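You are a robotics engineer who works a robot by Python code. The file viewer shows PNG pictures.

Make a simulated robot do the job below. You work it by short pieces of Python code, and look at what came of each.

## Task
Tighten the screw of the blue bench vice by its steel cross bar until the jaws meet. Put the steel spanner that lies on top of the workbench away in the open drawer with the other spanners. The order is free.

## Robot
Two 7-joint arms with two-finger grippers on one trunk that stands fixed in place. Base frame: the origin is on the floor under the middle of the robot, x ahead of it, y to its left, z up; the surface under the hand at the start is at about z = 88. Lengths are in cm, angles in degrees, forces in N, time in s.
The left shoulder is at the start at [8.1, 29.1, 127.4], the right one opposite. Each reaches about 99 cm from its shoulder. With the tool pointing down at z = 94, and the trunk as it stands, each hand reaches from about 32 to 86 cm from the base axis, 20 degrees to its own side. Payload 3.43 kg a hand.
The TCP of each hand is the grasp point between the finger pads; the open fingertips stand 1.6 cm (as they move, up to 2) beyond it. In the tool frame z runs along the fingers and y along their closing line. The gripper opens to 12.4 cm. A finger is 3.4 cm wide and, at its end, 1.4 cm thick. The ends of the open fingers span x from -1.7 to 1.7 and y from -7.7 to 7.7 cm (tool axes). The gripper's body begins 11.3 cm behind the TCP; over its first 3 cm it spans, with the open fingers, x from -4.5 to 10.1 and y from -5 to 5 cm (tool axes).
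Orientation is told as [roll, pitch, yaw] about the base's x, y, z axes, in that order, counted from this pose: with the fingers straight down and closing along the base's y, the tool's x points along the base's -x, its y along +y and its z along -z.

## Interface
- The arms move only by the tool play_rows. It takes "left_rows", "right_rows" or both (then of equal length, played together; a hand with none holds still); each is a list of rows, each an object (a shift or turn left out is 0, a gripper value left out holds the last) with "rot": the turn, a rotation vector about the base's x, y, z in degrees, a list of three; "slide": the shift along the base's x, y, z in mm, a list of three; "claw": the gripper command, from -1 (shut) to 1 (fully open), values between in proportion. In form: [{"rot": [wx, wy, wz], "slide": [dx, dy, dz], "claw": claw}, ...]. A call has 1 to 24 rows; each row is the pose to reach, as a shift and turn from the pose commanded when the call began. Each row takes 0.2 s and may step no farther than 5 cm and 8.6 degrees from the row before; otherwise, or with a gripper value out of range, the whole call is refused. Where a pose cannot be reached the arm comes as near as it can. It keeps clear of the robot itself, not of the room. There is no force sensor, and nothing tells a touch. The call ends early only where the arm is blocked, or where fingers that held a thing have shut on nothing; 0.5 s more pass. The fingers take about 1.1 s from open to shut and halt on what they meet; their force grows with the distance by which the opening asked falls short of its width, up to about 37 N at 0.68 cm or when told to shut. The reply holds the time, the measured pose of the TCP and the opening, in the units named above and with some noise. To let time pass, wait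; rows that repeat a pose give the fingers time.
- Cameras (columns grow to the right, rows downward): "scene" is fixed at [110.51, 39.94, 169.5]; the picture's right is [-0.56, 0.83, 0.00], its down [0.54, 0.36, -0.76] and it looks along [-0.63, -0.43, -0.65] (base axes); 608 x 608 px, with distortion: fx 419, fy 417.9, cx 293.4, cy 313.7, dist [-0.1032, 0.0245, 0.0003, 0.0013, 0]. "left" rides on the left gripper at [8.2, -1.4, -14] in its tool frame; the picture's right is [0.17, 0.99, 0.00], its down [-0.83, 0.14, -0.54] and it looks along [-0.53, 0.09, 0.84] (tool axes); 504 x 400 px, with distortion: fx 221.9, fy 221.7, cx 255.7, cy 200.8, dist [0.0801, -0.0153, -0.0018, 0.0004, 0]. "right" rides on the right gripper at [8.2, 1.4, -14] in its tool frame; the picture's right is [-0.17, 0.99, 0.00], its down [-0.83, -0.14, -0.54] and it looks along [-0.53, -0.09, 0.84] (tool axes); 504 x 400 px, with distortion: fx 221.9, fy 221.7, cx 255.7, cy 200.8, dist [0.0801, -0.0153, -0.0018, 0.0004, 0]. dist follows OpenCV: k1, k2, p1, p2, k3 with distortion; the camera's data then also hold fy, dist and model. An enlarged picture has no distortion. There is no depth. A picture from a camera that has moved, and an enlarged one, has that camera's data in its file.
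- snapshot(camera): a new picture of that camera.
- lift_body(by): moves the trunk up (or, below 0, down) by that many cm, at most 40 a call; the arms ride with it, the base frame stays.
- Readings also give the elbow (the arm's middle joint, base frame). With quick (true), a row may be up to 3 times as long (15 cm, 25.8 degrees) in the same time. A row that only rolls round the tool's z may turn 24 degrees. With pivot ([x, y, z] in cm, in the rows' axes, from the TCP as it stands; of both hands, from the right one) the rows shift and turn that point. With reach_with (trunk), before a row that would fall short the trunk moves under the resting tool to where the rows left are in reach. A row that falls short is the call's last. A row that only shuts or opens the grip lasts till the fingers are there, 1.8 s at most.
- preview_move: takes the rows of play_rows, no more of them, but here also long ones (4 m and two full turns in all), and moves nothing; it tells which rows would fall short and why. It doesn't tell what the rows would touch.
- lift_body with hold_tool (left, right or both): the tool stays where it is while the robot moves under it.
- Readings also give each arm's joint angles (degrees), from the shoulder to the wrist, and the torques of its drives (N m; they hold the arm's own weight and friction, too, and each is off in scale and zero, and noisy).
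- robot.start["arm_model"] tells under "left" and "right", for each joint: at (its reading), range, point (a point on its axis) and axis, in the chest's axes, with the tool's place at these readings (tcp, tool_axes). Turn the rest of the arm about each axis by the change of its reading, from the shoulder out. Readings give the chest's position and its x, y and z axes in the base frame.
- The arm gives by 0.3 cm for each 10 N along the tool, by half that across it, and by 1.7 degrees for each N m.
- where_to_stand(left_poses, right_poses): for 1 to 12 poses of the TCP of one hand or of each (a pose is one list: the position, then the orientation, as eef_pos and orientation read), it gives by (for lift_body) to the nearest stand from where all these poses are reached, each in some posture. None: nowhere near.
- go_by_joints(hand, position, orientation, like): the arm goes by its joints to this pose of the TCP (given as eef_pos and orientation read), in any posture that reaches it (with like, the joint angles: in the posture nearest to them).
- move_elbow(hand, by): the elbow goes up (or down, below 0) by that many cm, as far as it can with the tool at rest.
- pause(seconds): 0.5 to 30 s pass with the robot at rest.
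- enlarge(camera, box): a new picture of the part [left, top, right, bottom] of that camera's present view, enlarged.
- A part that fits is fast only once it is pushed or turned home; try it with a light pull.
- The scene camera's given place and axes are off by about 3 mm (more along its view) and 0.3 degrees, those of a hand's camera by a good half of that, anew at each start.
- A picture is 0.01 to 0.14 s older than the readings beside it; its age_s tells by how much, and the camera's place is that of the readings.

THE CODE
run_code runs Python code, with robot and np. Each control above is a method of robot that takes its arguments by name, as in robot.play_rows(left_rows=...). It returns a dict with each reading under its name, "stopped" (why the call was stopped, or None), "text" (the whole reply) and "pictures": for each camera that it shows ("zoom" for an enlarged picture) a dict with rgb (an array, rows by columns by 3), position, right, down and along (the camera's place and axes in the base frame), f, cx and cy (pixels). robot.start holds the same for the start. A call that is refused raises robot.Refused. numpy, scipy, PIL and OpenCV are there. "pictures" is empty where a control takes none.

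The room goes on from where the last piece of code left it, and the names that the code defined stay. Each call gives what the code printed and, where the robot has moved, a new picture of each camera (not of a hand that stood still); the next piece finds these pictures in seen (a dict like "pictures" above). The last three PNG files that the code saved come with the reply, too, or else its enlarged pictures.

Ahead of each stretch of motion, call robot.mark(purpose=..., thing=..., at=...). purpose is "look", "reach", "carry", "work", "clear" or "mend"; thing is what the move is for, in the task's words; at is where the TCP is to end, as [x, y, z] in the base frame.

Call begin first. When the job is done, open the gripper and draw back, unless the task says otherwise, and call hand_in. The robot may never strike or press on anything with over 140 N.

Request:
begin()

```text
The code runs in /workdir/runs/start0.
time_s: 0.0
left_eef_pos: [49.49, 45.26, 117.53]
left_orientation: [0.0, 0.0, 0.0]
left_width: 12.41
left_joint angles: [7.3, 137.7, 25.7, 108.0, -69.5, 39.4, 135.6]
left_joint torques: [15.81, 10.27, 7.5, -5.91, -0.17, 0.33, 0.26]
left_elbow: [21.68, 53.84, 153.67]
right_eef_pos: [45.79, -54.14, 116.88]
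right_orientation: [0.0, 0.0, 0.0]
right_width: 12.41
right_joint angles: [14.1, 128.2, 18.6, 105.0, -79.0, 35.2, 119.8]
right_joint torques: [10.02, 21.37, 8.15, -6.28, 0.03, 0.31, 0.06]
right_elbow: [17.34, -58.89, 150.26]
trunk travel left (down, up): [-43.0, 16.0]
chest position: [6.28, -0.02, 128.26]
chest axes: [[0.8749, 0.0003, -0.4843], [-0.0004, 1.0, 0.0], [0.4843, 0.0002, 0.8749]]
at 0 s; pictures: scene, right, left
```

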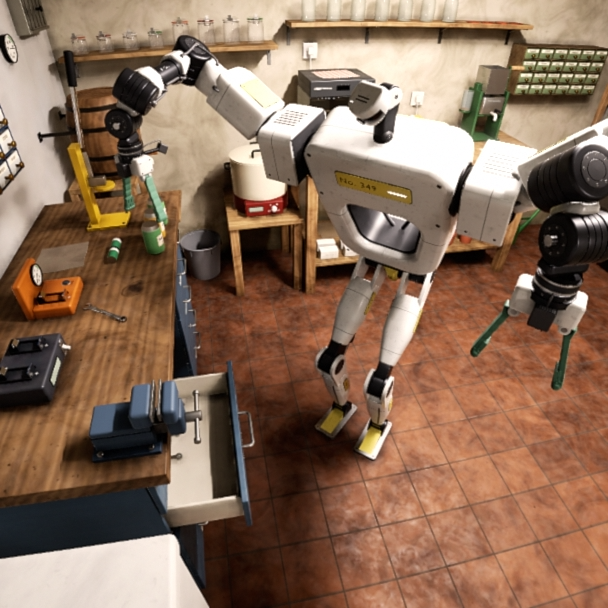

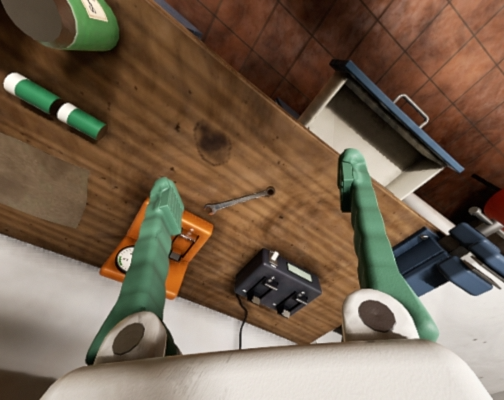

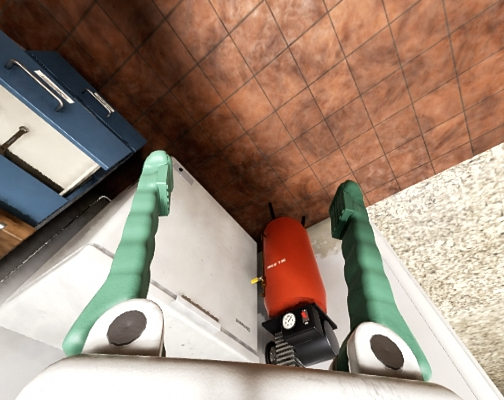

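```python
import pprint
print(robot.start.keys())
pprint.pprint(robot.start['arm_model'])
for k,p in robot.start['pictures'].items():
    print(k,{a:b for a,b in p.items() if a!='rgb'})
from PIL import Image
z1=robot.enlarge(camera='scene',box=[80,350,270,540])
print(z1['text'])
print({a:b for a,b in z1['pictures']['zoom'].items() if a!='rgb'}, z1['pictures']['zoom']['rgb'].shape)
z2=robot.enlarge(camera='scene',box=[120,360,222,462])
z3=robot.enlarge(camera='scene',box=[55,262,157,364])
```

```text
dict_keys(['stopped', 'text', 'time_s', 'left_eef_pos', 'left_orientation', 'left_width', 'left_joint angles', 'left_joint torques', 'left_elbow', 'right_eef_pos', 'right_orientation', 'right_width', 'right_joint angles', 'right_joint torques', 'right_elbow', 'trunk travel left (down, up)', 'chest position', 'chest axes', 'pictures', 'arm_model'])
{'left': {'at': [7.28, 137.73, 25.7, 107.98, -69.47, 39.42, 135.56],
          'axis': [[0.0, -1.0, 0.0],
                   [0.9919, 0.0, 0.1268],
                   [0.0938, -0.6726, -0.734],
                   [0.5069, 0.6668, -0.5462],
                   [-0.1753, -0.5407, -0.8228],
                   [-0.6126, 0.7141, -0.3388],
                   [-0.4841, -0.0001, 0.875]],
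          'point': [[2.0, 21.6, 0.0],
                    [2.0, 29.1, 0.0],
                    [0.92, 36.86, 8.47],
                    [1.14, 53.95, 29.54],
                    [24.91, 41.59, 36.51],
                    [31.09, 45.15, 32.84],
                    [33.76, 45.15, 28.03]],
          'range': [[-66.0, 170.0],
                    [-23.0, 147.0],
                    [-147.0, 147.0],
                    [2.0, 144.0],
                    [-84.0, 84.0],
                    [-115.0, 115.0],
                    [-172.0, 172.0]],
          'slides': [False, False, False, False, False, False, False],
          'tcp': [42.95, 45.16, 11.4],
          'tool_axes': [[-0.875, 0.0002, -0.4841],
                        [0.0001, 1.0, 0.0002],
                        [0.4841, 0.0001, -0.875]]},
 'right': {'at': [14.08, 128.15, 18.58, 104.97, -79.04, 35.2, 119.84],
           'axis': [[0.0, -1.0, 0.0],
                    [-0.9699, 0.0, -0.2433],
                    [-0.1503, -0.7864, 0.5992],
                    [-0.4904, 0.5856, 0.6455],
                    [0.0765, -0.7089, 0.7012],
                    [0.7591, 0.4974, 0.42],
                    [0.4842, 0.0, -0.875]],
           'point': [[2.0, -21.61, 0.0],
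                     [2.0, -29.1, 0.0],
                     [0.26, -38.17, 6.92],
                     [-1.03, -58.72, 24.58],
                     [23.09, -50.19, 35.15],
                     [28.28, -54.21, 30.53],
                     [30.94, -54.21, 25.72]],
           'range': [[-66.0, 170.0],
                     [-23.0, 147.0],
                     [-147.0, 147.0],
                     [2.0, 144.0],
                     [-84.0, 84.0],
                     [-115.0, 115.0],
                     [-172.0, 172.0]],
           'slides': [False, False, False, False, False, False, False],
           'tcp': [40.14, -54.21, 9.09],
           'tool_axes': [[-0.875, 0.0003, -0.4842],
                         [0.0002, 1.0, 0.0001],
                         [0.4842, 0.0, -0.875]]}}
scene {'position': array([110.51,  39.94, 169.5 ]), 'right': array([-0.5595,  0.8289,  0.    ]), 'down': array([ 0.5366,  0.3622, -0.7621]), 'along': array([-0.6317, -0.4264, -0.6474]), 'f': 419.0, 'cx': 293.4, 'cy': 313.7, 'fy': 417.9, 'dist': array([-0.1032,  0.0245,  0.0003,  0.0013,  0.    ]), 'model': 'radial', 'age_s': 0.039}
right {'position': array([ 37.68, -52.61, 130.96]), 'right': array([1.657e-01, 9.862e-01, 5.000e-04]), 'down': array([ 0.8302, -0.1397,  0.5396]), 'along': array([ 0.5323, -0.089 , -0.8419]), 'f': 221.9, 'cx': 255.7, 'cy': 200.8, 'fy': 221.7, 'dist': array([ 0.0801, -0.0153, -0.0018,  0.0004,  0.    ]), 'model': 'radial', 'age_s': 0.036}
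left {'position': array([ 41.09,  43.81, 131.5 ]), 'right': array([-1.658e-01,  9.861e-01, -3.000e-04]), 'down': array([0.8305, 0.1398, 0.5392]), 'along': array([ 0.5318,  0.0893, -0.8422]), 'f': 221.9, 'cx': 255.7, 'cy': 200.8, 'fy': 221.7, 'dist': array([ 0.0801, -0.0153, -0.0018,  0.0004,  0.    ]), 'model': 'radial', 'age_s': 0.026}
2.98 times; it has an f, cx and cy of its own
{'position': array([110.51,  39.94, 169.5 ]), 'right': array([-0.5595,  0.8289,  0.    ]), 'down': array([ 0.5366,  0.3622, -0.7621]), 'along': array([-0.6317, -0.4264, -0.6474]), 'f': 1250.5, 'cx': 676.5, 'cy': -109.0, 'age_s': 0.039} (608, 608, 3)
at 0 s; pictures: 002_zoom.png, 003_zoom.png, 004_zoom.png
```

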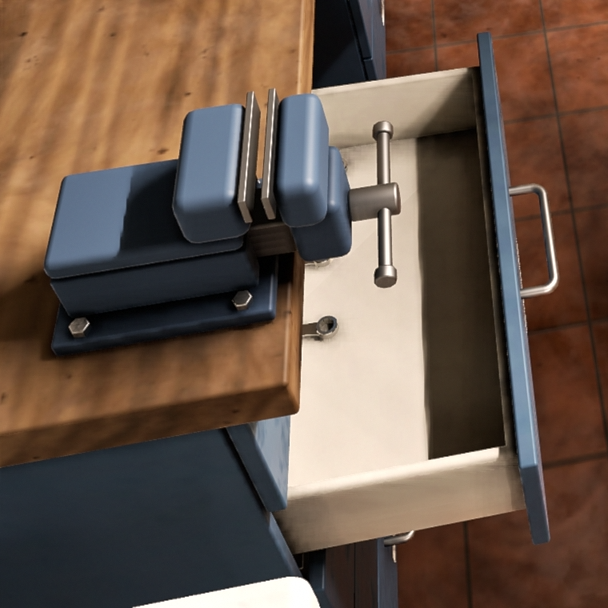

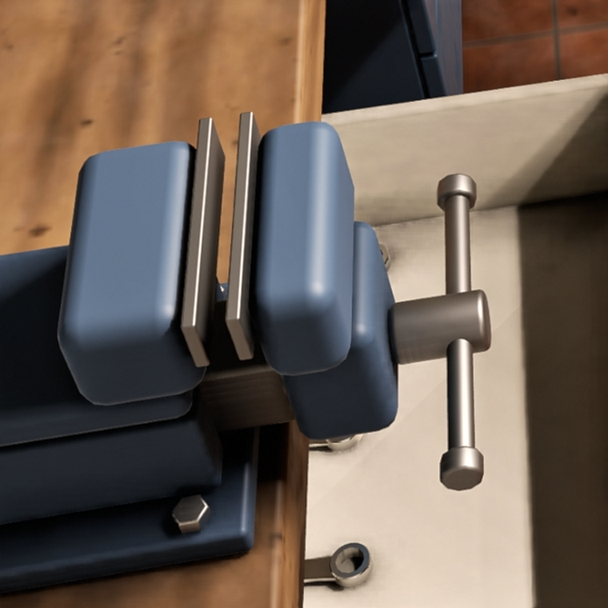

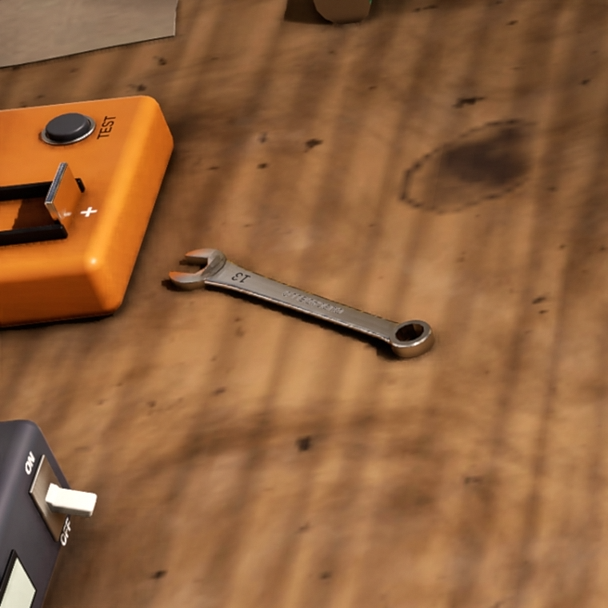

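```python
z4=robot.enlarge(camera='right',box=[404,180,504,280])
z5=robot.enlarge(camera='right',box=[190,150,290,250])
z6=robot.enlarge(camera='right',box=[284,40,484,240])
for z in (z4,z5,z6):
    print({a:b for a,b in z['pictures']['zoom'].items() if a!='rgb'}, z['pictures']['zoom']['rgb'].shape)
```

```text
{'position': array([ 37.68, -52.61, 130.96]), 'right': array([1.657e-01, 9.862e-01, 5.000e-04]), 'down': array([ 0.8302, -0.1397,  0.5396]), 'along': array([ 0.5323, -0.089 , -0.8419]), 'f': 908.8, 'cx': -499.2, 'cy': 81.8, 'age_s': 0.036} (396, 504, 3)
{'position': array([ 37.68, -52.61, 130.96]), 'right': array([1.657e-01, 9.862e-01, 5.000e-04]), 'down': array([ 0.8302, -0.1397,  0.5396]), 'along': array([ 0.5323, -0.089 , -0.8419]), 'f': 881.2, 'cx': 313.5, 'cy': 200.6, 'age_s': 0.036} (396, 504, 3)
{'position': array([ 37.68, -52.61, 130.96]), 'right': array([1.657e-01, 9.862e-01, 5.000e-04]), 'down': array([ 0.8302, -0.1397,  0.5396]), 'along': array([ 0.5323, -0.089 , -0.8419]), 'f': 452.7, 'cx': 5.1, 'cy': 315.5, 'age_s': 0.036} (396, 504, 3)
at 0 s; pictures: 005_zoom.png, 006_zoom.png, 007_zoom.png
```

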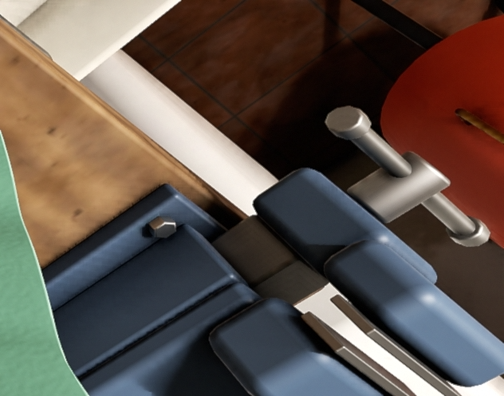

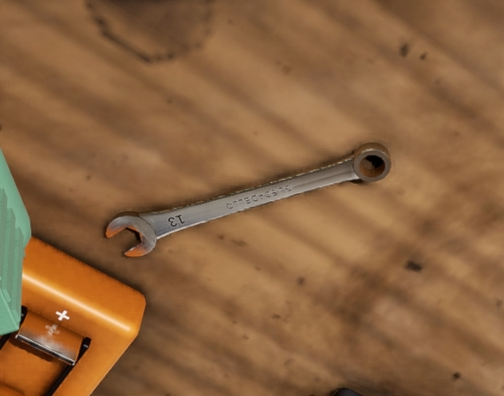

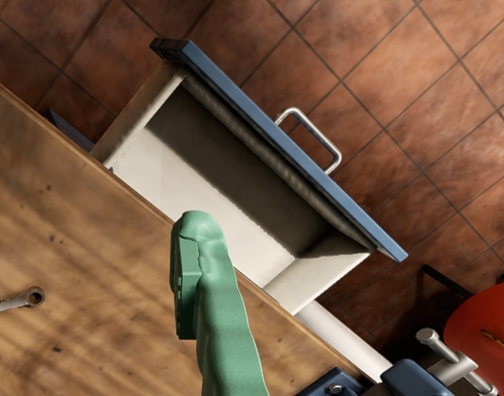

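```python
z7=robot.enlarge(camera='left',box=[0,20,200,270])
z8=robot.enlarge(camera='scene',box=[0,140,300,440])
z9=robot.enlarge(camera='scene',box=[0,308,300,608])
for z in (z7,z8,z9):
    print({a:b for a,b in z['pictures']['zoom'].items() if a!='rgb'}, z['pictures']['zoom']['rgb'].shape)
```

```text
{'position': array([ 41.09,  43.81, 131.5 ]), 'right': array([-1.658e-01,  9.861e-01, -3.000e-04]), 'down': array([0.8305, 0.1398, 0.5392]), 'along': array([ 0.5318,  0.0893, -0.8422]), 'f': 364.4, 'cx': 402.1, 'cy': 282.8, 'age_s': 0.026} (396, 504, 3)
{'position': array([110.51,  39.94, 169.5 ]), 'right': array([-0.5595,  0.8289,  0.    ]), 'down': array([ 0.5366,  0.3622, -0.7621]), 'along': array([-0.6317, -0.4264, -0.6474]), 'f': 792.6, 'cx': 595.3, 'cy': 353.3, 'age_s': 0.039} (608, 608, 3)
{'position': array([110.51,  39.94, 169.5 ]), 'right': array([-0.5595,  0.8289,  0.    ]), 'down': array([ 0.5366,  0.3622, -0.7621]), 'along': array([-0.6317, -0.4264, -0.6474]), 'f': 771.8, 'cx': 595.3, 'cy': 11.1, 'age_s': 0.039} (608, 608, 3)
at 0 s; pictures: 008_zoom.png, 009_zoom.png, 010_zoom.png
```

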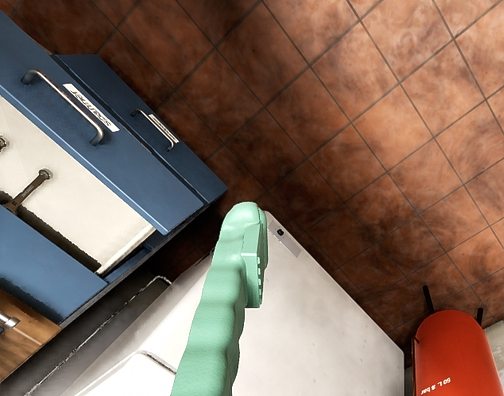

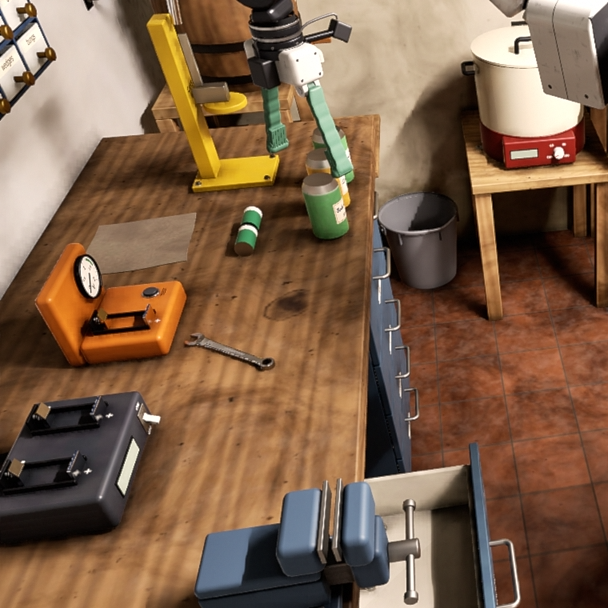

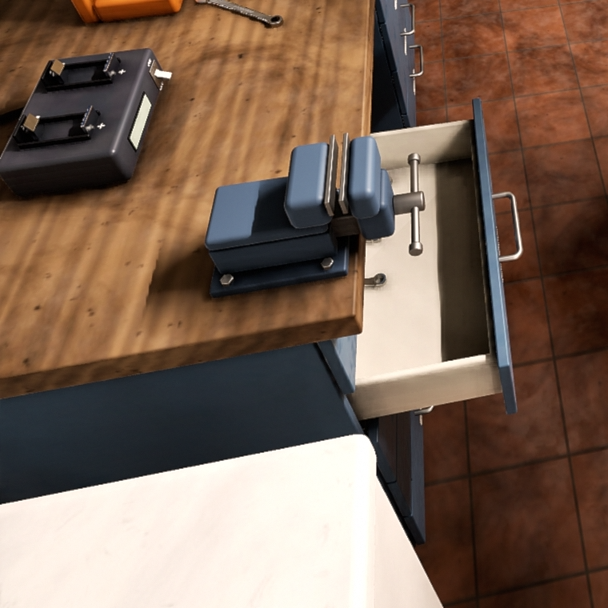

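```python
import cv2
from scipy.spatial.transform import Rotation as Rot
np.set_printoptions(precision=2,suppress=True,linewidth=150)
def P(z): 
    return z['pictures']['zoom'] if 'pictures' in z and 'zoom' in z['pictures'] else z
def ray(p,uv):
    p=P(p)
    if 'dist' in p:
        K=np.array([[p['f'],0,p['cx']],[0,p.get('fy',p['f']),p['cy']],[0,0,1]])
        xy=cv2.undistortPointsIter(np.array([[uv]],float),K,np.array(p['dist']),None,None,(3,100,1e-9))[0,0]
    else:
        xy=[(uv[0]-p['cx'])/p['f'],(uv[1]-p['cy'])/p['f']]
    d=np.array(p['right'])*xy[0]+np.array(p['down'])*xy[1]+np.array(p['along'])
    return np.array(p['position'],float),d/np.linalg.norm(d)
def tri(*obs):
    A=np.zeros((3,3));b=np.zeros(3);R=[]
    for p,uv in obs:
        o,d=ray(p,uv);M=np.eye(3)-np.outer(d,d);A+=M;b+=M@o;R.append((o,M))
    x=np.linalg.solve(A,b)
    return x,np.array([np.linalg.norm(M@(x-o)) for o,M in R])
def onz(p,uv,z):
    o,d=ray(p,uv);return o+d*(z-o[2])/d[2]
def onplane(p,uv,p0,n):
    o,d=ray(p,uv);return o+d*((p0-o)@n)/(d@n)
def proj(p,X):
    p=P(p);X=np.atleast_2d(np.array(X,float))-p['position']
    c=np.stack([X@p['right'],X@p['down'],X@p['along']],1)
    K=np.array([[p['f'],0,p['cx']],[0,p.get('fy',p['f']),p['cy']],[0,0,1]])
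    uv,_=cv2.projectPoints(c,np.zeros(3),np.zeros(3),K,np.array(p.get('dist',np.zeros(5)),float))
    return uv[:,0]
print('knobA',tri((z2,(457,191)),(z4,(349,123))))
print('knobB',tri((z2,(462,467)),(z4,(470,231))))
print('hub cross',tri((z2,(460,321)),(z4,(416,183))))
print('ring',tri((z3,(411,331)),(z5,(372,165))))
print('open tip1',tri((z3,(185,256)),(z5,(107,235))))
print('open tip2',tri((z3,(170,275)),(z5,(125,255))))
print('13',tri((z3,(241,277)),(z5,(176,221))))
print('knot',tri((z3,(304,443)),(z5,(413,266))))
print('knot2',tri((z3,(538,300)),(z5,(404,50))))
print('drawer front corner far',tri((z1,(484,34)),(z6,(187,43))))
print('drawer front corner near',tri((z1,(532,465)),(z6,(404,258))))
print('drawer front corner near',tri((z1,(532,465)),(z6,(404,258)),(z7,(163,232))))
print('ring in drawer',tri((z1,(328,324)),(z7,(45,175))))
```

```text
knobA (array([ 71.86, -13.69,  92.43]), array([0., 0.]))
knobB (array([81.04, -4.46, 92.37]), array([0.04, 0.04]))
hub cross (array([76.53, -8.98, 92.6 ]), array([0.02, 0.02]))
ring (array([ 62.24, -53.54,  89.5 ]), array([0.1, 0.1]))
open tip1 (array([ 64.76, -69.44,  88.96]), array([0.2, 0.2]))
open tip2 (array([ 66.24, -68.74,  88.98]), array([0.13, 0.13]))
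13 (array([ 64.29, -65.13,  89.17]), array([0.15, 0.15]))
knot (array([ 70.25, -52.06,  88.5 ]), array([0.13, 0.13]))
knot2 (array([ 56.22, -51.02,  88.62]), array([0.08, 0.08]))
drawer front corner far (array([ 43.13, -31.31,  67.36]), array([0.06, 0.06]))
drawer front corner near (array([77.71,  3.36, 67.21]), array([0.13, 0.13]))
drawer front corner near (array([77.76,  3.38, 67.25]), array([0.15, 0.12, 0.08]))
ring in drawer (array([ 74.72, -25.66,  56.34]), array([0.43, 0.43]))
at 0 s; pictures: none, as the robot has not moved
```

```python
e1=onz(z8,(372,130),88.4);e2=onz(z1,(291,380),88.4);print(e1,e2,np.degrees(np.arctan2(*(e2-e1)[[1,0]])))
e3=onz(z6,(0,88),88.4);e4=onz(z6,(340,361),88.4);print(e3,e4,np.degrees(np.arctan2(*(e4-e3)[[1,0]])))
U=np.array([1,1,0])/2**.5;N=np.array([-1,1,0])/2**.5;Z=np.array([0,0,1.])
B=np.stack([U,N,Z])
def b(x):return B@np.array(x,float)
def w(x):return B.T@np.array(x,float)
for e in (e1,e2,e3,e4):print(b(e))
for nm,x in dict(A=[71.86,-13.69,92.43],Bk=[81.04,-4.46,92.37],hub=[76.53,-8.98,92.6],ring=[62.24,-53.54,89.5],tip=[65.5,-69.1,89],df=[43.13,-31.31,67.36],dn=[77.71,3.36,67.21],rd=[74.72,-25.66,56.34],LS=[8.1,29.1,127.4],RS=[8.1,-29.1,127.4],L=[49.49,45.26,117.53],R=[45.79,-54.14,116.88]).items():print(nm,b(x))
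za=robot.enlarge(camera='scene',box=[160,390,222,452])
zb=robot.enlarge(camera='scene',box=[125,372,187,434])
zc=robot.enlarge(camera='right',box=[454,190,504,240])
```

```text
[  -6.68 -102.88   88.4 ] [89.12 -6.41 88.4 ] 45.19992628732586
[ 42.01 -53.75  88.4 ] [ 77.59 -18.74  88.4 ] 44.53702943367605
[-77.47 -68.02  88.4 ]
[ 58.48 -67.55  88.4 ]
[ -8.3  -67.71  88.4 ]
[ 41.61 -68.12  88.4 ]
A [ 41.13 -60.49  92.43]
Bk [ 54.15 -60.46  92.37]
hub [ 47.77 -60.46  92.6 ]
ring [  6.15 -81.87  89.5 ]
tip [ -2.55 -95.18  89.  ]
df [  8.36 -52.64  67.36]
dn [ 57.33 -52.57  67.21]
rd [ 34.69 -70.98  56.34]
LS [ 26.3   14.85 127.4 ]
RS [-14.85 -26.3  127.4 ]
L [ 67.    -2.99 117.53]
R [ -5.9  -70.66 116.88]
at 0 s; pictures: 011_zoom.png, 012_zoom.png, 013_zoom.png
```

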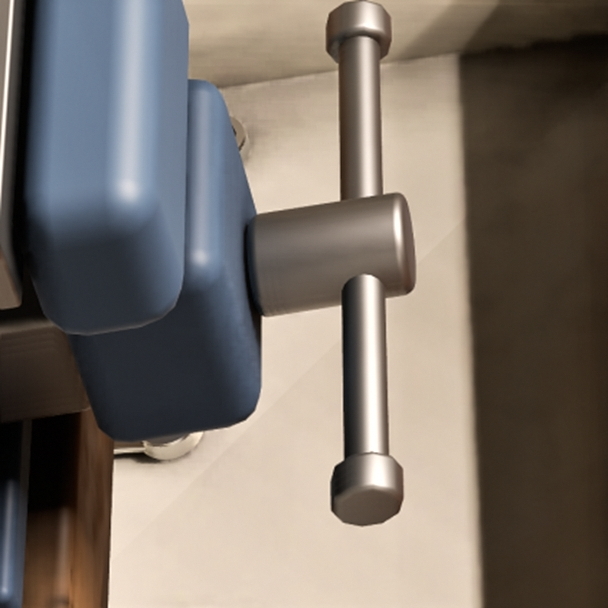

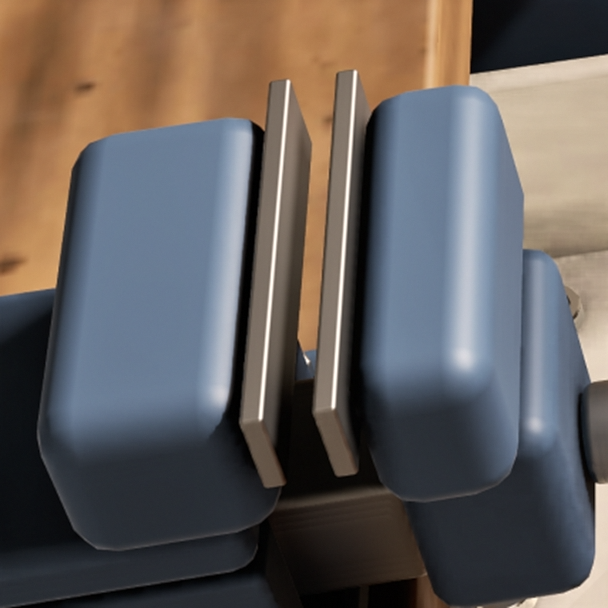

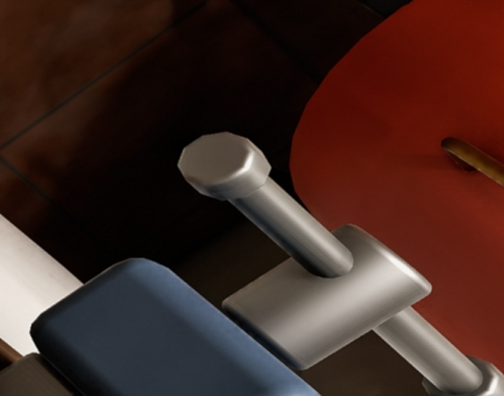

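```python
def T(*o):
    x,r=tri(*o);return b(x),r
print('fixed jaw far top corner',T((zb,(289,81)),(z4,(311,312))))
print('moving jaw far top corner',T((zb,(337,73)),(z4,(331,299))))
zt=T((zb,(289,81)),(z4,(311,312)))[0][2]
for uv in [(271,81),(289,81),(337,73),(356,71),(241,423),(261,420),(313,411),(334,409)]:
    print(uv,b(onz(zb,uv,zt)))
print('hub etc')
for uv in [(326,30),(391,30),(331,490),(404,490),(340,120),(381,120),(343,370),(386,370),(402,193),(408,293),(250,216),(260,317),(360,0),(367,505),(405,243)]:
    print(uv,b(onz(za,uv,92.45)))
print('drawer')
print('side wall far top at front',T((z1,(478,68)),(z6,(185,76))))
print('side wall near top at front',T((z1,(513,449)),(z6,(369,253))))
for uv in [(313,90),(478,68),(513,449),(289,488)]:
    print(uv,b(onz(z1,uv,65.5)))
for uv in [(350,146),(476,128),(328,324)]:
    print(uv,b(onz(z1,uv,55.5)))
print(b(onplane(z1,(350,146),w([10.8,0,0]),U)),b(onplane(z1,(476,128),w([10.8,0,0]),U)))
for uv in [(170,437),(230,135)]:
    print(uv,b(onz(za,uv,56.3)))
print(b(onz(z7,(2,145),56.3)),b(onz(z7,(45,175),56.3)))
print('tester',[b(onz(z3,uv,88.5)) for uv in [(118,312),(0,326)]], b(onz(z5,(140,300),92)))
print('charger',[b(onz(z8,uv,88.5)) for uv in [(160,430),(117,530)]], b(onz(z3,(95,503),91.5)))
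```

```text
fixed jaw far top corner (array([ 41.7 , -68.44,  99.37]), array([0.3, 0.3]))
moving jaw far top corner (array([ 41.64, -67.37,  99.35]), array([0.28, 0.28]))
(271, 81) [ 41.58 -69.16  99.37]
(289, 81) [ 41.66 -68.74  99.37]
(337, 73) [ 41.62 -67.65  99.37]
(356, 71) [ 41.64 -67.22  99.37]
(241, 423) [ 51.34 -69.16  99.37]
(261, 420) [ 51.34 -68.74  99.37]
(313, 411) [ 51.31 -67.65  99.37]
(334, 409) [ 51.35 -67.21  99.37]
hub etc
(326, 30) [ 41.03 -61.28  92.45]
(391, 30) [ 41.33 -59.71  92.45]
(331, 490) [ 54.14 -61.28  92.45]
(404, 490) [ 54.45 -59.69  92.45]
(340, 120) [ 43.88 -60.98  92.45]
(381, 120) [ 44.07 -60.    92.45]
(343, 370) [ 51.04 -60.99  92.45]
(386, 370) [ 51.22 -60.02  92.45]
(402, 193) [ 46.33 -59.55  92.45]
(408, 293) [ 49.21 -59.48  92.45]
(250, 216) [ 46.32 -63.09  92.45]
(260, 317) [ 49.23 -62.85  92.45]
(360, 0) [ 40.23 -60.45  92.45]
(367, 505) [ 54.67 -60.51  92.45]
(405, 243) [ 47.79 -59.52  92.45]
drawer
side wall far top at front (array([ 11.47, -54.32,  65.25]), array([0.54, 0.54]))
side wall near top at front (array([ 54.52, -54.5 ,  64.73]), array([0.55, 0.55]))
(313, 90) [ 11.35 -71.53  65.5 ]
(478, 68) [ 11.58 -53.77  65.5 ]
(513, 449) [ 54.83 -53.93  65.5 ]
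(289, 488) [ 54.57 -72.31  65.5 ]
(350, 146) [ 11.48 -69.26  55.5 ]
(476, 128) [ 11.61 -55.03  55.5 ]
(328, 324) [ 33.68 -71.31  55.5 ]
[ 10.8  -69.4   54.68] [ 10.8  -55.07  54.52]
(170, 437) [ 26.6  -71.82  56.3 ]
(230, 135) [ 14.48 -70.    56.3 ]
[ 27.16 -71.6   56.3 ] [ 35.09 -70.66  56.3 ]
tester [array([  0.24, -97.99,  88.5 ]), array([   0.26, -103.91,   88.5 ])] [ -0.17 -95.31  92.  ]
charger [array([ 17.5, -95.5,  88.5]), array([ 34.88, -96.95,  88.5 ])] [ 18.67 -94.31  91.5 ]
at 0 s; pictures: none, as the robot has not moved
```

```python
zh=robot.enlarge(camera='scene',box=[400,120,608,400])
zi=robot.enlarge(camera='scene',box=[60,40,240,240])
zj=robot.enlarge(camera='scene',box=[460,280,590,400])
print(robot.where_to_stand(right_poses=[[63.6,-61.2,90.5,0,0,100],[*w([24,-61.5,57.5]),0,0,45]])['text'])
```

```text
by: -20.0
at 0 s; pictures: scene, 014_zoom.png, 015_zoom.png, 016_zoom.png
```

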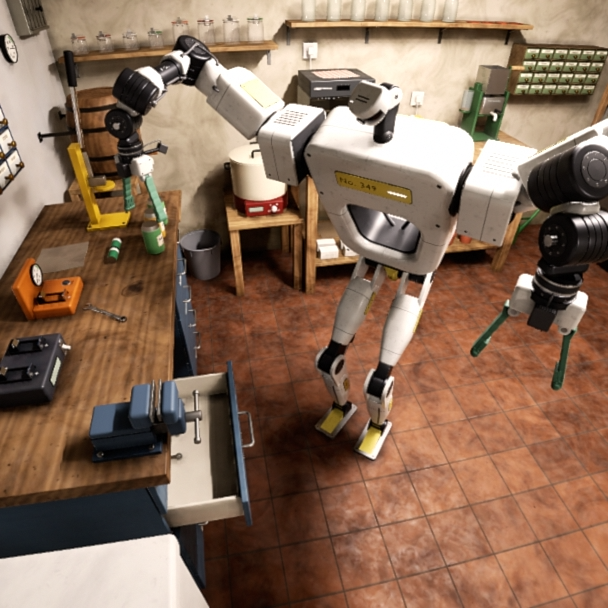

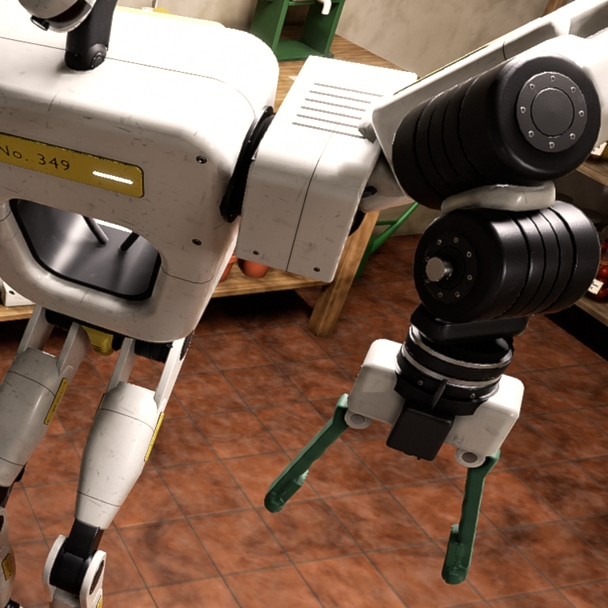

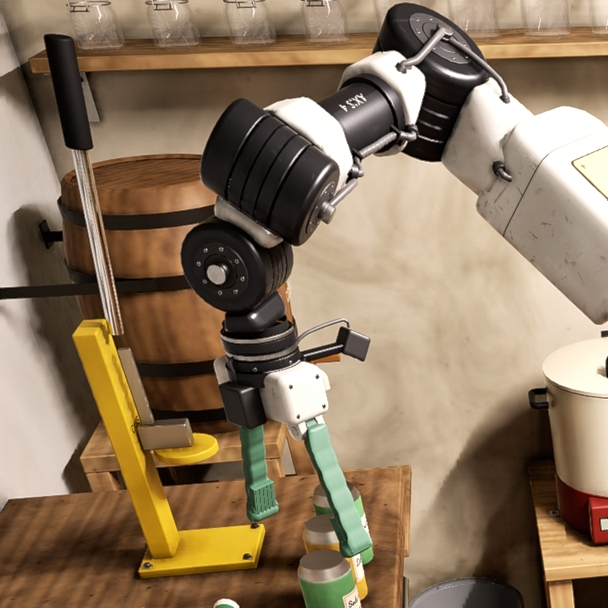

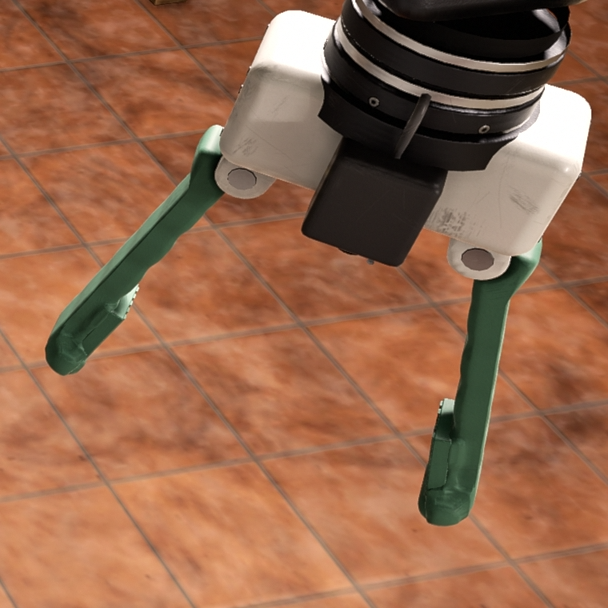

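```python
AM=robot.start['arm_model']
R0=np.array([[-1,0,0],[0,1,0],[0,0,-1.]])
def ori2R(o): return Rot.from_euler('xyz',o,degrees=True).as_matrix()@R0
def R2ori(R): return Rot.from_matrix(R@R0.T).as_euler('xyz',degrees=True)
def fk(hand,q,st,dz=0):
    m=AM[hand];Rm=np.eye(3);t=np.zeros(3);pts=[];axs=[]
    for i in range(7):
        a=np.array(m['axis'][i]);a=a/np.linalg.norm(a);p=np.array(m['point'][i])
        pts.append(Rm@p+t);axs.append(Rm@a)
        Ri=Rot.from_rotvec(a*np.radians(q[i]-m['at'][i])).as_matrix()
        t=Rm@(p-Ri@p)+t;Rm=Rm@Ri
    C=np.array(st['chest axes']).T;c=np.array(st['chest position'])+[0,0,dz]
    tcp=C@(Rm@np.array(m['tcp'])+t)+c
    Rt=C@Rm@np.array(m['tool_axes']).T
    return tcp,Rt,np.array([C@p+c for p in pts]),np.array([C@a for a in axs])
S=robot.start
for h in ('left','right'):
    t,Rt,pts,axs=fk(h,S[h+'_joint angles'],S);print(t,R2ori(Rt));print(pts)
def row(p0,Ra,p1,Rb,claw=None):
    r={'slide':[float(x) for x in (np.array(p1)-p0)*10],'rot':[float(x) for x in Rot.from_matrix(Rb@Ra.T).as_rotvec(degrees=True)]}
    if claw is not None:r['claw']=float(claw)
    return r
pR=np.array(S['right_eef_pos']);RR=ori2R(S['right_orientation'])
pL=np.array(S['left_eef_pos']);RL=ori2R(S['left_orientation'])
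wp=[([63.6,-61.2,100],[0,0,100]),([63.6,-61.2,90.5],[0,0,100]),([63.6,-61.2,98],[0,0,100]),(w([22,-60,98]),[0,0,45]),(w([24,-61,70]),[0,0,45]),(w([24,-61.5,57.5]),[0,0,45])]
r=robot.preview_move(right_rows=[row(pR,RR,p,ori2R(o)) for p,o in wp]);print(r['text'])
```

```text
[ 49.35  45.17 117.43] [0.01 0.01 0.07]
[[  8.02  21.58 127.29]
 [  8.02  29.08 127.29]
 [ 11.17  36.85 135.22]
 [ 21.55  53.95 153.55]
 [ 45.72  41.6  148.14]
 [ 49.35  45.16 141.93]
 [ 49.36  45.16 136.43]]
[ 45.84 -54.19 116.81] [-0.03 -0.04  0.12]
[[  8.04 -21.63 127.29]
 [  8.04 -29.12 127.29]
 [  9.87 -38.18 134.2 ]
 [ 17.3  -58.71 150.29]
 [ 43.52 -50.15 147.86]
 [ 45.83 -54.17 141.31]
 [ 45.83 -54.18 135.81]]
right hand would fall short: row 5, 6 (row 5: joint 1, 2 at its end (1 is at the shoulder); short by 15.2 cm and 0.0 degrees; another posture of the arm reaches the last pose; with reach_with the robot looks for a place from which the rows are in reach)
at 0 s; pictures: scene
```

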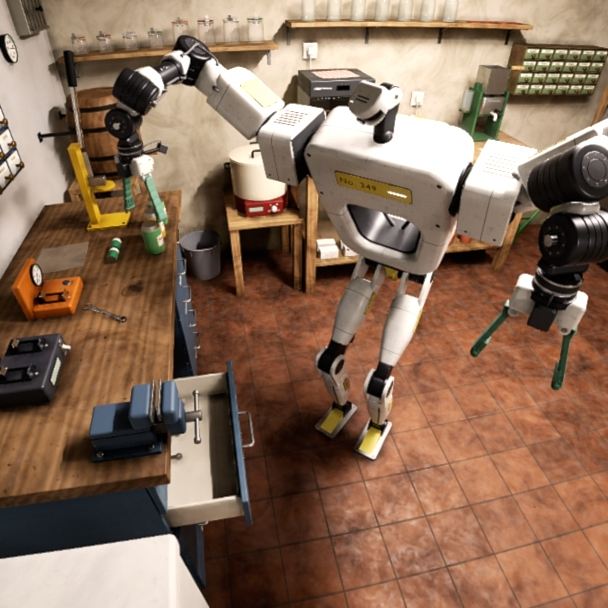

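```python
HUB=w([47.72,-60.5,92.45])
def toolR(zdir,xdir):
    z=np.array(zdir,float);z/=np.linalg.norm(z);x=np.array(xdir,float);x=x-z*(x@z);x/=np.linalg.norm(x)
    return np.stack([x,np.cross(z,x),z],1)
def rotn(a,deg): return Rot.from_rotvec(np.array(a)*np.radians(deg)).as_matrix()
def ik_step(hand,q,p,R,st,dz=0,it=30):
    q=np.array(q,float);rg=np.array(AM[hand]['range'])
    for k in range(it):
        t,Rt,pts,axs=fk(hand,q,st,dz)
        e=np.r_[(p-t)/100,0.3*Rot.from_matrix(R@Rt.T).as_rotvec()]
        if np.linalg.norm(e)<1e-4:break
        J=np.vstack([np.cross(axs,(t-pts)/100).T,0.3*axs.T])
        free=np.ones(7,bool)
        for _ in range(3):
            Jf=J*free
            dq=np.degrees(Jf.T@np.linalg.solve(Jf@Jf.T+1e-4*np.eye(6),e))
            bad=((q+dq<rg[:,0])|(q+dq>rg[:,1]))&free
            if not bad.any():break
            free&=~bad
        q=np.clip(q+np.clip(dq,-8,8),rg[:,0],rg[:,1])
    return q,np.linalg.norm(e)*100
def sim(hand,q,path,st,dz=0,n=20,pr=True):
    p0,Ra,_,_=fk(hand,q,st,dz)
    for p1,Rb in path:
        rv=Rot.from_matrix(Rb@Ra.T).as_rotvec()
        for s in np.linspace(0,1,n+1)[1:]:
            q,e=ik_step(hand,q,p0+(np.array(p1)-p0)*s,Rot.from_rotvec(rv*s).as_matrix()@Ra,st,dz)
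        p0,Ra=np.array(p1),Rb
        pts=fk(hand,q,st,dz)[2]
        if pr:print(np.round(q),'err %.1f'%e,'elbow',b(pts[3]).round(),'w5',b(pts[4]).round(),'w6',b(pts[5]).round())
    return q
for nm,xd in [('cam down',-Z),('cam -u',-U),('cam up',Z),('cam +u',U)]:
    Rv=toolR(-N,xd);print(nm,R2ori(Rv),np.linalg.norm(Rot.from_matrix(Rv@RL.T).as_rotvec(degrees=True)))
    path=[(HUB+N*10,Rv),(HUB,Rv)]+[(HUB+4.5*(U*np.cos(a)+Z*np.sin(a)),Rv) for a in np.radians([0,90,180,270])]
    sim('left',S['left_joint angles'],path,S)
    print(robot.preview_move(left_rows=[row(pL,RL,p,R) for p,R in path])['text'])
print('right')
for dz in (0,-20):
    sim('right',S['right_joint angles'],[(p,ori2R(o)) for p,o in wp],S,dz)
```

```text
solution.py:74: UserWarning: Gimbal lock detected. Setting third angle to zero since it is not possible to uniquely determine all angles.
cam down [-45. -90.   0.] 98.42105811814943
[-63. 143.  48. 106.  33. -17.  81.] err 12.5 elbow [ 64.   7. 124.] w5 [ 56. -12. 106.] w6 [ 53. -19. 104.]
[-63. 143.  54. 106.  26. -19.  83.] err 19.6 elbow [ 64.   7. 124.] w5 [ 56. -14. 108.] w6 [ 53. -21. 106.]
[-63. 143.  53. 101.  26. -17.  85.] err 18.5 elbow [ 64.   7. 124.] w5 [ 58. -14. 107.] w6 [ 56. -22. 106.]
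[-63. 143.  57. 104.  25. -17.  84.] err 17.1 elbow [ 64.   7. 124.] w5 [ 57. -15. 109.] w6 [ 54. -23. 108.]
[-63. 143.  54. 110.  25. -20.  81.] err 20.8 elbow [ 64.   7. 124.] w5 [ 54. -13. 108.] w6 [ 50. -20. 107.]
[-63. 143.  50. 106.  25. -19.  83.] err 21.9 elbow [ 64.   7. 124.] w5 [ 56. -13. 106.] w6 [ 53. -20. 104.]
left hand would fall short: row 1, 2, 3, 4, 5, 6 (row 1: joint 1, 2 at its end (1 is at the shoulder); short by 9.2 cm and 16.0 degrees; another posture of the arm reaches the last pose; with reach_with the robot looks for a place from which the rows are in reach)
cam -u [-90.  -0.  45.] 98.4210581181494
[-66. 145.  49. 103.  35. -17. 170.] err 10.8 elbow [ 63.   6. 122.] w5 [ 56. -13. 104.] w6 [ 53. -20. 103.]
[-66. 145.  55.  98.  28. -11. 172.] err 17.6 elbow [ 63.   6. 123.] w5 [ 58. -16. 106.] w6 [ 55. -23. 105.]
[-66. 145.  54.  94.  28. -10. 172.] err 16.6 elbow [ 63.   6. 123.] w5 [ 60. -16. 105.] w6 [ 58. -23. 104.]
[-66. 145.  59.  99.  26. -13. 172.] err 15.2 elbow [ 63.   5. 123.] w5 [ 57. -17. 108.] w6 [ 54. -24. 107.]
[-66. 145.  55. 101.  26. -13. 171.] err 18.7 elbow [ 63.   6. 123.] w5 [ 56. -15. 106.] w6 [ 53. -23. 105.]
[-66. 145.  51.  96.  27. -11. 172.] err 19.8 elbow [ 63.   6. 123.] w5 [ 59. -15. 104.] w6 [ 56. -22. 102.]
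left hand would fall short: row 1, 2, 3, 4, 5, 6 (row 1: joint 1, 2 at its end (1 is at the shoulder); short by 8.0 cm and 14.0 degrees; another posture of the arm reaches the last pose; with reach_with the robot looks for a place from which the rows are in reach)
cam up [-135.   90.    0.] 148.60028519008094
[-60. 146.  81.  43. -70.  78. 172.] err 45.6 elbow [ 63.   5. 128.] w5 [ 82. -16. 126.] w6 [ 84. -17. 118.]
[-60. 146.  81.  43. -70.  77. 172.] err 50.5 elbow [ 63.   5. 128.] w5 [ 82. -16. 126.] w6 [ 84. -17. 118.]
[-60. 146.  81.  43. -70.  76. 172.] err 49.1 elbow [ 63.   5. 128.] w5 [ 82. -16. 126.] w6 [ 84. -17. 118.]
[-60. 146.  81.  43. -70.  80. 172.] err 49.1 elbow [ 63.   5. 128.] w5 [ 82. -16. 126.] w6 [ 84. -17. 118.]
[-60. 146.  81.  43. -70.  79. 172.] err 52.3 elbow [ 63.   5. 128.] w5 [ 82. -16. 126.] w6 [ 84. -17. 118.]
[-60. 146.  81.  43. -70.  75. 172.] err 52.3 elbow [ 63.   5. 128.] w5 [ 82. -16. 126.] w6 [ 84. -17. 118.]
left hand would fall short: row 1, 2, 3, 4, 5, 6 (row 1: joint 1, 5, 7 at its end (1 is at the shoulder); short by 36.0 cm and 94.0 degrees; another posture of the arm reaches the last pose; with reach_with the robot looks for a place from which the rows are in reach)
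cam +u [  90.    0. -135.] 148.60028519008097
[-60. 147.  44. 105.  36. -19.  -6.] err 11.9 elbow [ 63.   5. 126.] w5 [ 56. -13. 106.] w6 [ 53. -20. 105.]
[-60. 147.  50. 104.  28. -21.  -3.] err 18.4 elbow [ 63.   5. 126.] w5 [ 56. -16. 108.] w6 [ 53. -23. 107.]
[-60. 147.  49.  98.  28. -15.  -1.] err 17.2 elbow [ 63.   5. 126.] w5 [ 59. -16. 108.] w6 [ 56. -23. 106.]
[-60. 147.  54. 101.  27. -17.  -3.] err 15.8 elbow [ 63.   4. 126.] w5 [ 57. -17. 110.] w6 [ 54. -24. 109.]
[-60. 147.  50. 108.  27. -23.  -5.] err 19.7 elbow [ 63.   5. 126.] w5 [ 54. -15. 109.] w6 [ 50. -22. 107.]
[-60. 147.  46. 104.  27. -21.  -3.] err 20.9 elbow [ 63.   5. 126.] w5 [ 56. -14. 107.] w6 [ 53. -21. 105.]
left hand would fall short: row 1, 2, 3, 4, 5, 6 (row 1: joint 1, 2 at its end (1 is at the shoulder); short by 15.0 cm and 39.0 degrees; another posture of the arm reaches the last pose; with reach_with the robot looks for a place from which the rows are in reach)
right
[-27. 145.   8.  66. -39.  47.  23.] err 0.0 elbow [-10. -62. 142.] w5 [  3. -83. 130.] w6 [  2. -88. 125.]
[-39. 143.  12.  64. -34.  41.  26.] err 0.0 elbow [-10. -63. 136.] w5 [  3. -83. 121.] w6 [  2. -88. 115.]
[-29. 144.   9.  66. -38.  45.  24.] err 0.0 elbow [-10. -62. 141.] w5 [  3. -83. 128.] w6 [  2. -88. 123.]
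[-42. 147.  65.  99. -73.  14. 110.] err 0.0 elbow [ -5. -62. 137.] w5 [ 21. -58. 130.] w6 [ 22. -60. 123.]
[-65. 147.  53.  87. -44.  -3. 100.] err 5.7 elbow [ -5. -63. 123.] w5 [ 17. -62. 105.] w6 [ 18. -62.  97.]
[-65. 147.  38.  88. -25.  -3. 100.] err 13.7 elbow [ -5. -63. 122.] w5 [ 11. -63. 100.] w6 [ 12. -62.  92.]
[-18. 147.  22.  49. -82.  51. -11.] err 1.8 elbow [-11. -59. 127.] w5 [  5. -82. 129.] w6 [  1. -86. 124.]
[-28. 143.  32.  49. -80.  43.  -8.] err 0.0 elbow [-10. -62. 122.] w5 [  5. -84. 121.] w6 [  2. -88. 115.]
[-22. 147.  24.  46. -84.  51. -13.] err 1.1 elbow [-10. -60. 126.] w5 [  6. -83. 127.] w6 [  1. -87. 122.]
[-21. 147.  66.  96. -84.  32. 104.] err 1.9 elbow [ -9. -58. 128.] w5 [ 18. -56. 129.] w6 [ 20. -60. 122.]
[-64. 147.  86.  88. -84.  -2. 100.] err 0.3 elbow [ -4. -63. 105.] w5 [ 24. -61. 103.] w6 [ 24. -61.  95.]
[-64. 147.  63.  88. -58.  -1. 100.] err 2.9 elbow [ -4. -63. 104.] w5 [ 20. -62.  91.] w6 [ 21. -62.  83.]
at 0 s; pictures: scene
```

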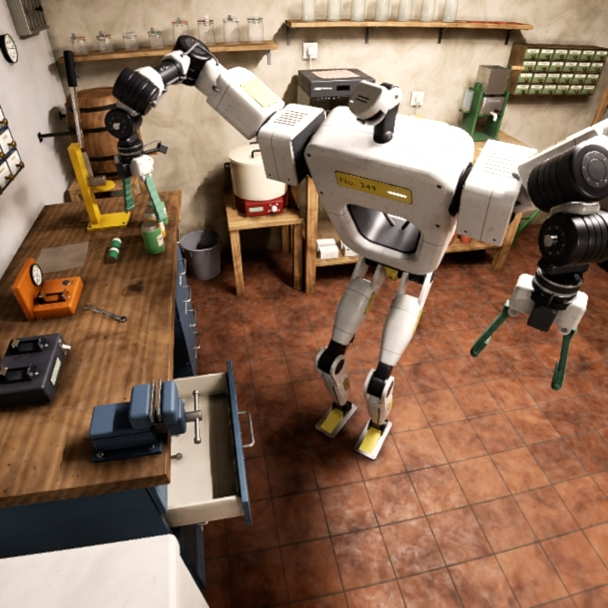

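```python
from scipy.optimize import least_squares
import warnings;warnings.filterwarnings('ignore')
rng=np.random.default_rng(0)
def sols(hand,p,R,st,dz=0,n=60):
    rg=np.array(AM[hand]['range']);out=[]
    for i in range(n):
        q,e=ik_step(hand,rng.uniform(rg[:,0],rg[:,1]),np.array(p),R,st,dz,it=70)
        if e<0.05:
            mg=np.min(np.minimum(q-rg[:,0],rg[:,1]-q));out.append((mg,q))
    out.sort(key=lambda x:-x[0]);return out
def show(hand,o,st,dz=0,k=8):
    last=[]
    for mg,q in o:
        if any(np.abs(q-l).max()<12 for l in last):continue
        last.append(q);_,_,pts,axs=fk(hand,q,st,dz)
        print('  m%.0f'%mg,np.round(q),'elbow',b(pts[3]).round(),'w5',b(pts[4]).round(),'a5',b(axs[4]),'a6',b(axs[5]))
        if len(last)>=k:break
import time;t0=time.time()
print('left vice cam up');show('left',sols('left',HUB,toolR(-N,Z),S),S)
print('right spanner 100');show('right',sols('right',[63.6,-61.2,90.5],ori2R([0,0,100]),S),S)
print('right drawer');show('right',sols('right',w([24,-61.5,57.5]),ori2R([0,0,45]),S),S)
print('right above drawer');show('right',sols('right',w([22,-60,92]),ori2R([0,0,45]),S),S)
print(time.time()-t0)
```

```text
left vice cam up
  m34 [  74.   11.  -74.   66.   15.    2. -131.] elbow [ 49.  -2. 101.] w5 [ 47. -28.  93.] a5 [-0.75 -0.04  0.66] a6 [-0.66  0.   -0.76]
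  m33 [  92.   10. -114.   63.   39.  -10. -101.] elbow [ 53.  -6. 109.] w5 [ 49. -28.  92.] a5 [-0.97  0.17  0.19] a6 [-0.19  0.   -0.98]
  m8 [  59.    0.  -35.   66.  -14.    3. -164.] elbow [40. -1. 95.] w5 [ 48. -28.  93.] a5 [-0.28 -0.04  0.96] a6 [-0.96  0.   -0.28]
  m3 [ 104.    2. -144.   59.   50.  -25.  -79.] elbow [ 51. -12. 115.] w5 [ 51. -29.  93.] a5 [-0.89  0.43 -0.18] a6 [ 0.2   0.   -0.98]
  m3 [ 54. -15.  -3.  63. -35.  -7. 169.] elbow [32. -5. 95.] w5 [ 48. -28.  91.] a5 [0.18 0.12 0.98] a6 [-0.98 -0.    0.19]
  m1 [ 54. -22.  11.  62. -42. -13. 159.] elbow [29. -8. 96.] w5 [ 47. -28.  91.] a5 [0.36 0.23 0.91] a6 [-0.93 -0.    0.37]
right spanner 100
  m12 [ 126.   46. -122.   50.  -72.   21.   -4.] elbow [-13. -65. 129.] w5 [  4. -86. 122.] a5 [-0.59 -0.72  0.36] a6 [ 0.78 -0.63  0.  ]
  m12 [-49. 135.  45.  54. -64.  28.   2.] elbow [-13. -65. 131.] w5 [  4. -85. 122.] a5 [-0.47 -0.74  0.47] a6 [ 0.84 -0.54  0.  ]
  m12 [133.  17. 135.  59.  51.  35.  87.] elbow [  1. -61. 134.] w5 [ -2. -85. 122.] a5 [ 0.64 -0.5   0.58] a6 [ 0.61  0.79 -0.  ]
  m7 [-41. 140.  23.  61. -45.  37.  17.] elbow [-11. -64. 135.] w5 [  3. -84. 121.] a5 [-0.24 -0.75  0.61] a6 [ 0.95 -0.31 -0.  ]
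right drawer
  m33 [  89.   13. -110.   40.  -51.    0.   77.] elbow [  4. -53. 107.] w5 [ 24. -61.  90.] a5 [-0.23 -0.97  0.01] a6 [ 0.97 -0.23  0.  ]
  m32 [ 60.   9. -18.  43. -43. -66.   7.] elbow [ -2. -46.  96.] w5 [ 17. -62.  85.] a5 [-0.4  -0.05 -0.91] a6 [ 0.12 -0.99 -0.  ]
  m30 [ 67.  12. -34.  38. -54. -53.  25.] elbow [ -1. -49.  99.] w5 [ 18. -64.  87.] a5 [-0.54 -0.25 -0.8 ] a6 [ 0.42 -0.91  0.  ]
  m29 [ 86.  14. -97.  37. -55.  -8.  68.] elbow [  3. -53. 106.] w5 [ 24. -62.  90.] a5 [-0.38 -0.92 -0.13] a6 [ 0.93 -0.38  0.  ]
  m26 [ 81.  14. -81.  35. -58. -19.  57.] elbow [  2. -52. 104.] w5 [ 23. -64.  90.] a5 [-0.52 -0.79 -0.32] a6 [ 0.84 -0.55  0.  ]
  m22 [ 53.  -1.  -3.  52.  -1. -76. -41.] elbow [ -1. -39.  94.] w5 [ 18. -56.  84.] a5 [-0.18  0.15 -0.97] a6 [-0.65 -0.76 -0.  ]
  m16 [ 55.  -7.   3.  49.  28. -73. -72.] elbow [  2. -37.  94.] w5 [ 22. -54.  84.] a5 [-0.09  0.28 -0.96] a6 [-0.95 -0.31 -0.  ]
  m16 [  95.   11. -131.   45.  -40.   11.   93.] elbow [  6. -54. 110.] w5 [ 24. -60.  90.] a5 [ 0.05 -0.98  0.19] a6 [ 1.    0.05 -0.  ]
right above drawer
  m9 [ 128.   34. -109.   97.  -75.    6.  107.] elbow [ -5. -63. 131.] w5 [ 22. -59. 124.] a5 [ 0.29 -0.95  0.1 ] a6 [ 0.96  0.29 -0.  ]
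4.057692527770996
at 0 s; pictures: none, as the robot has not moved
```

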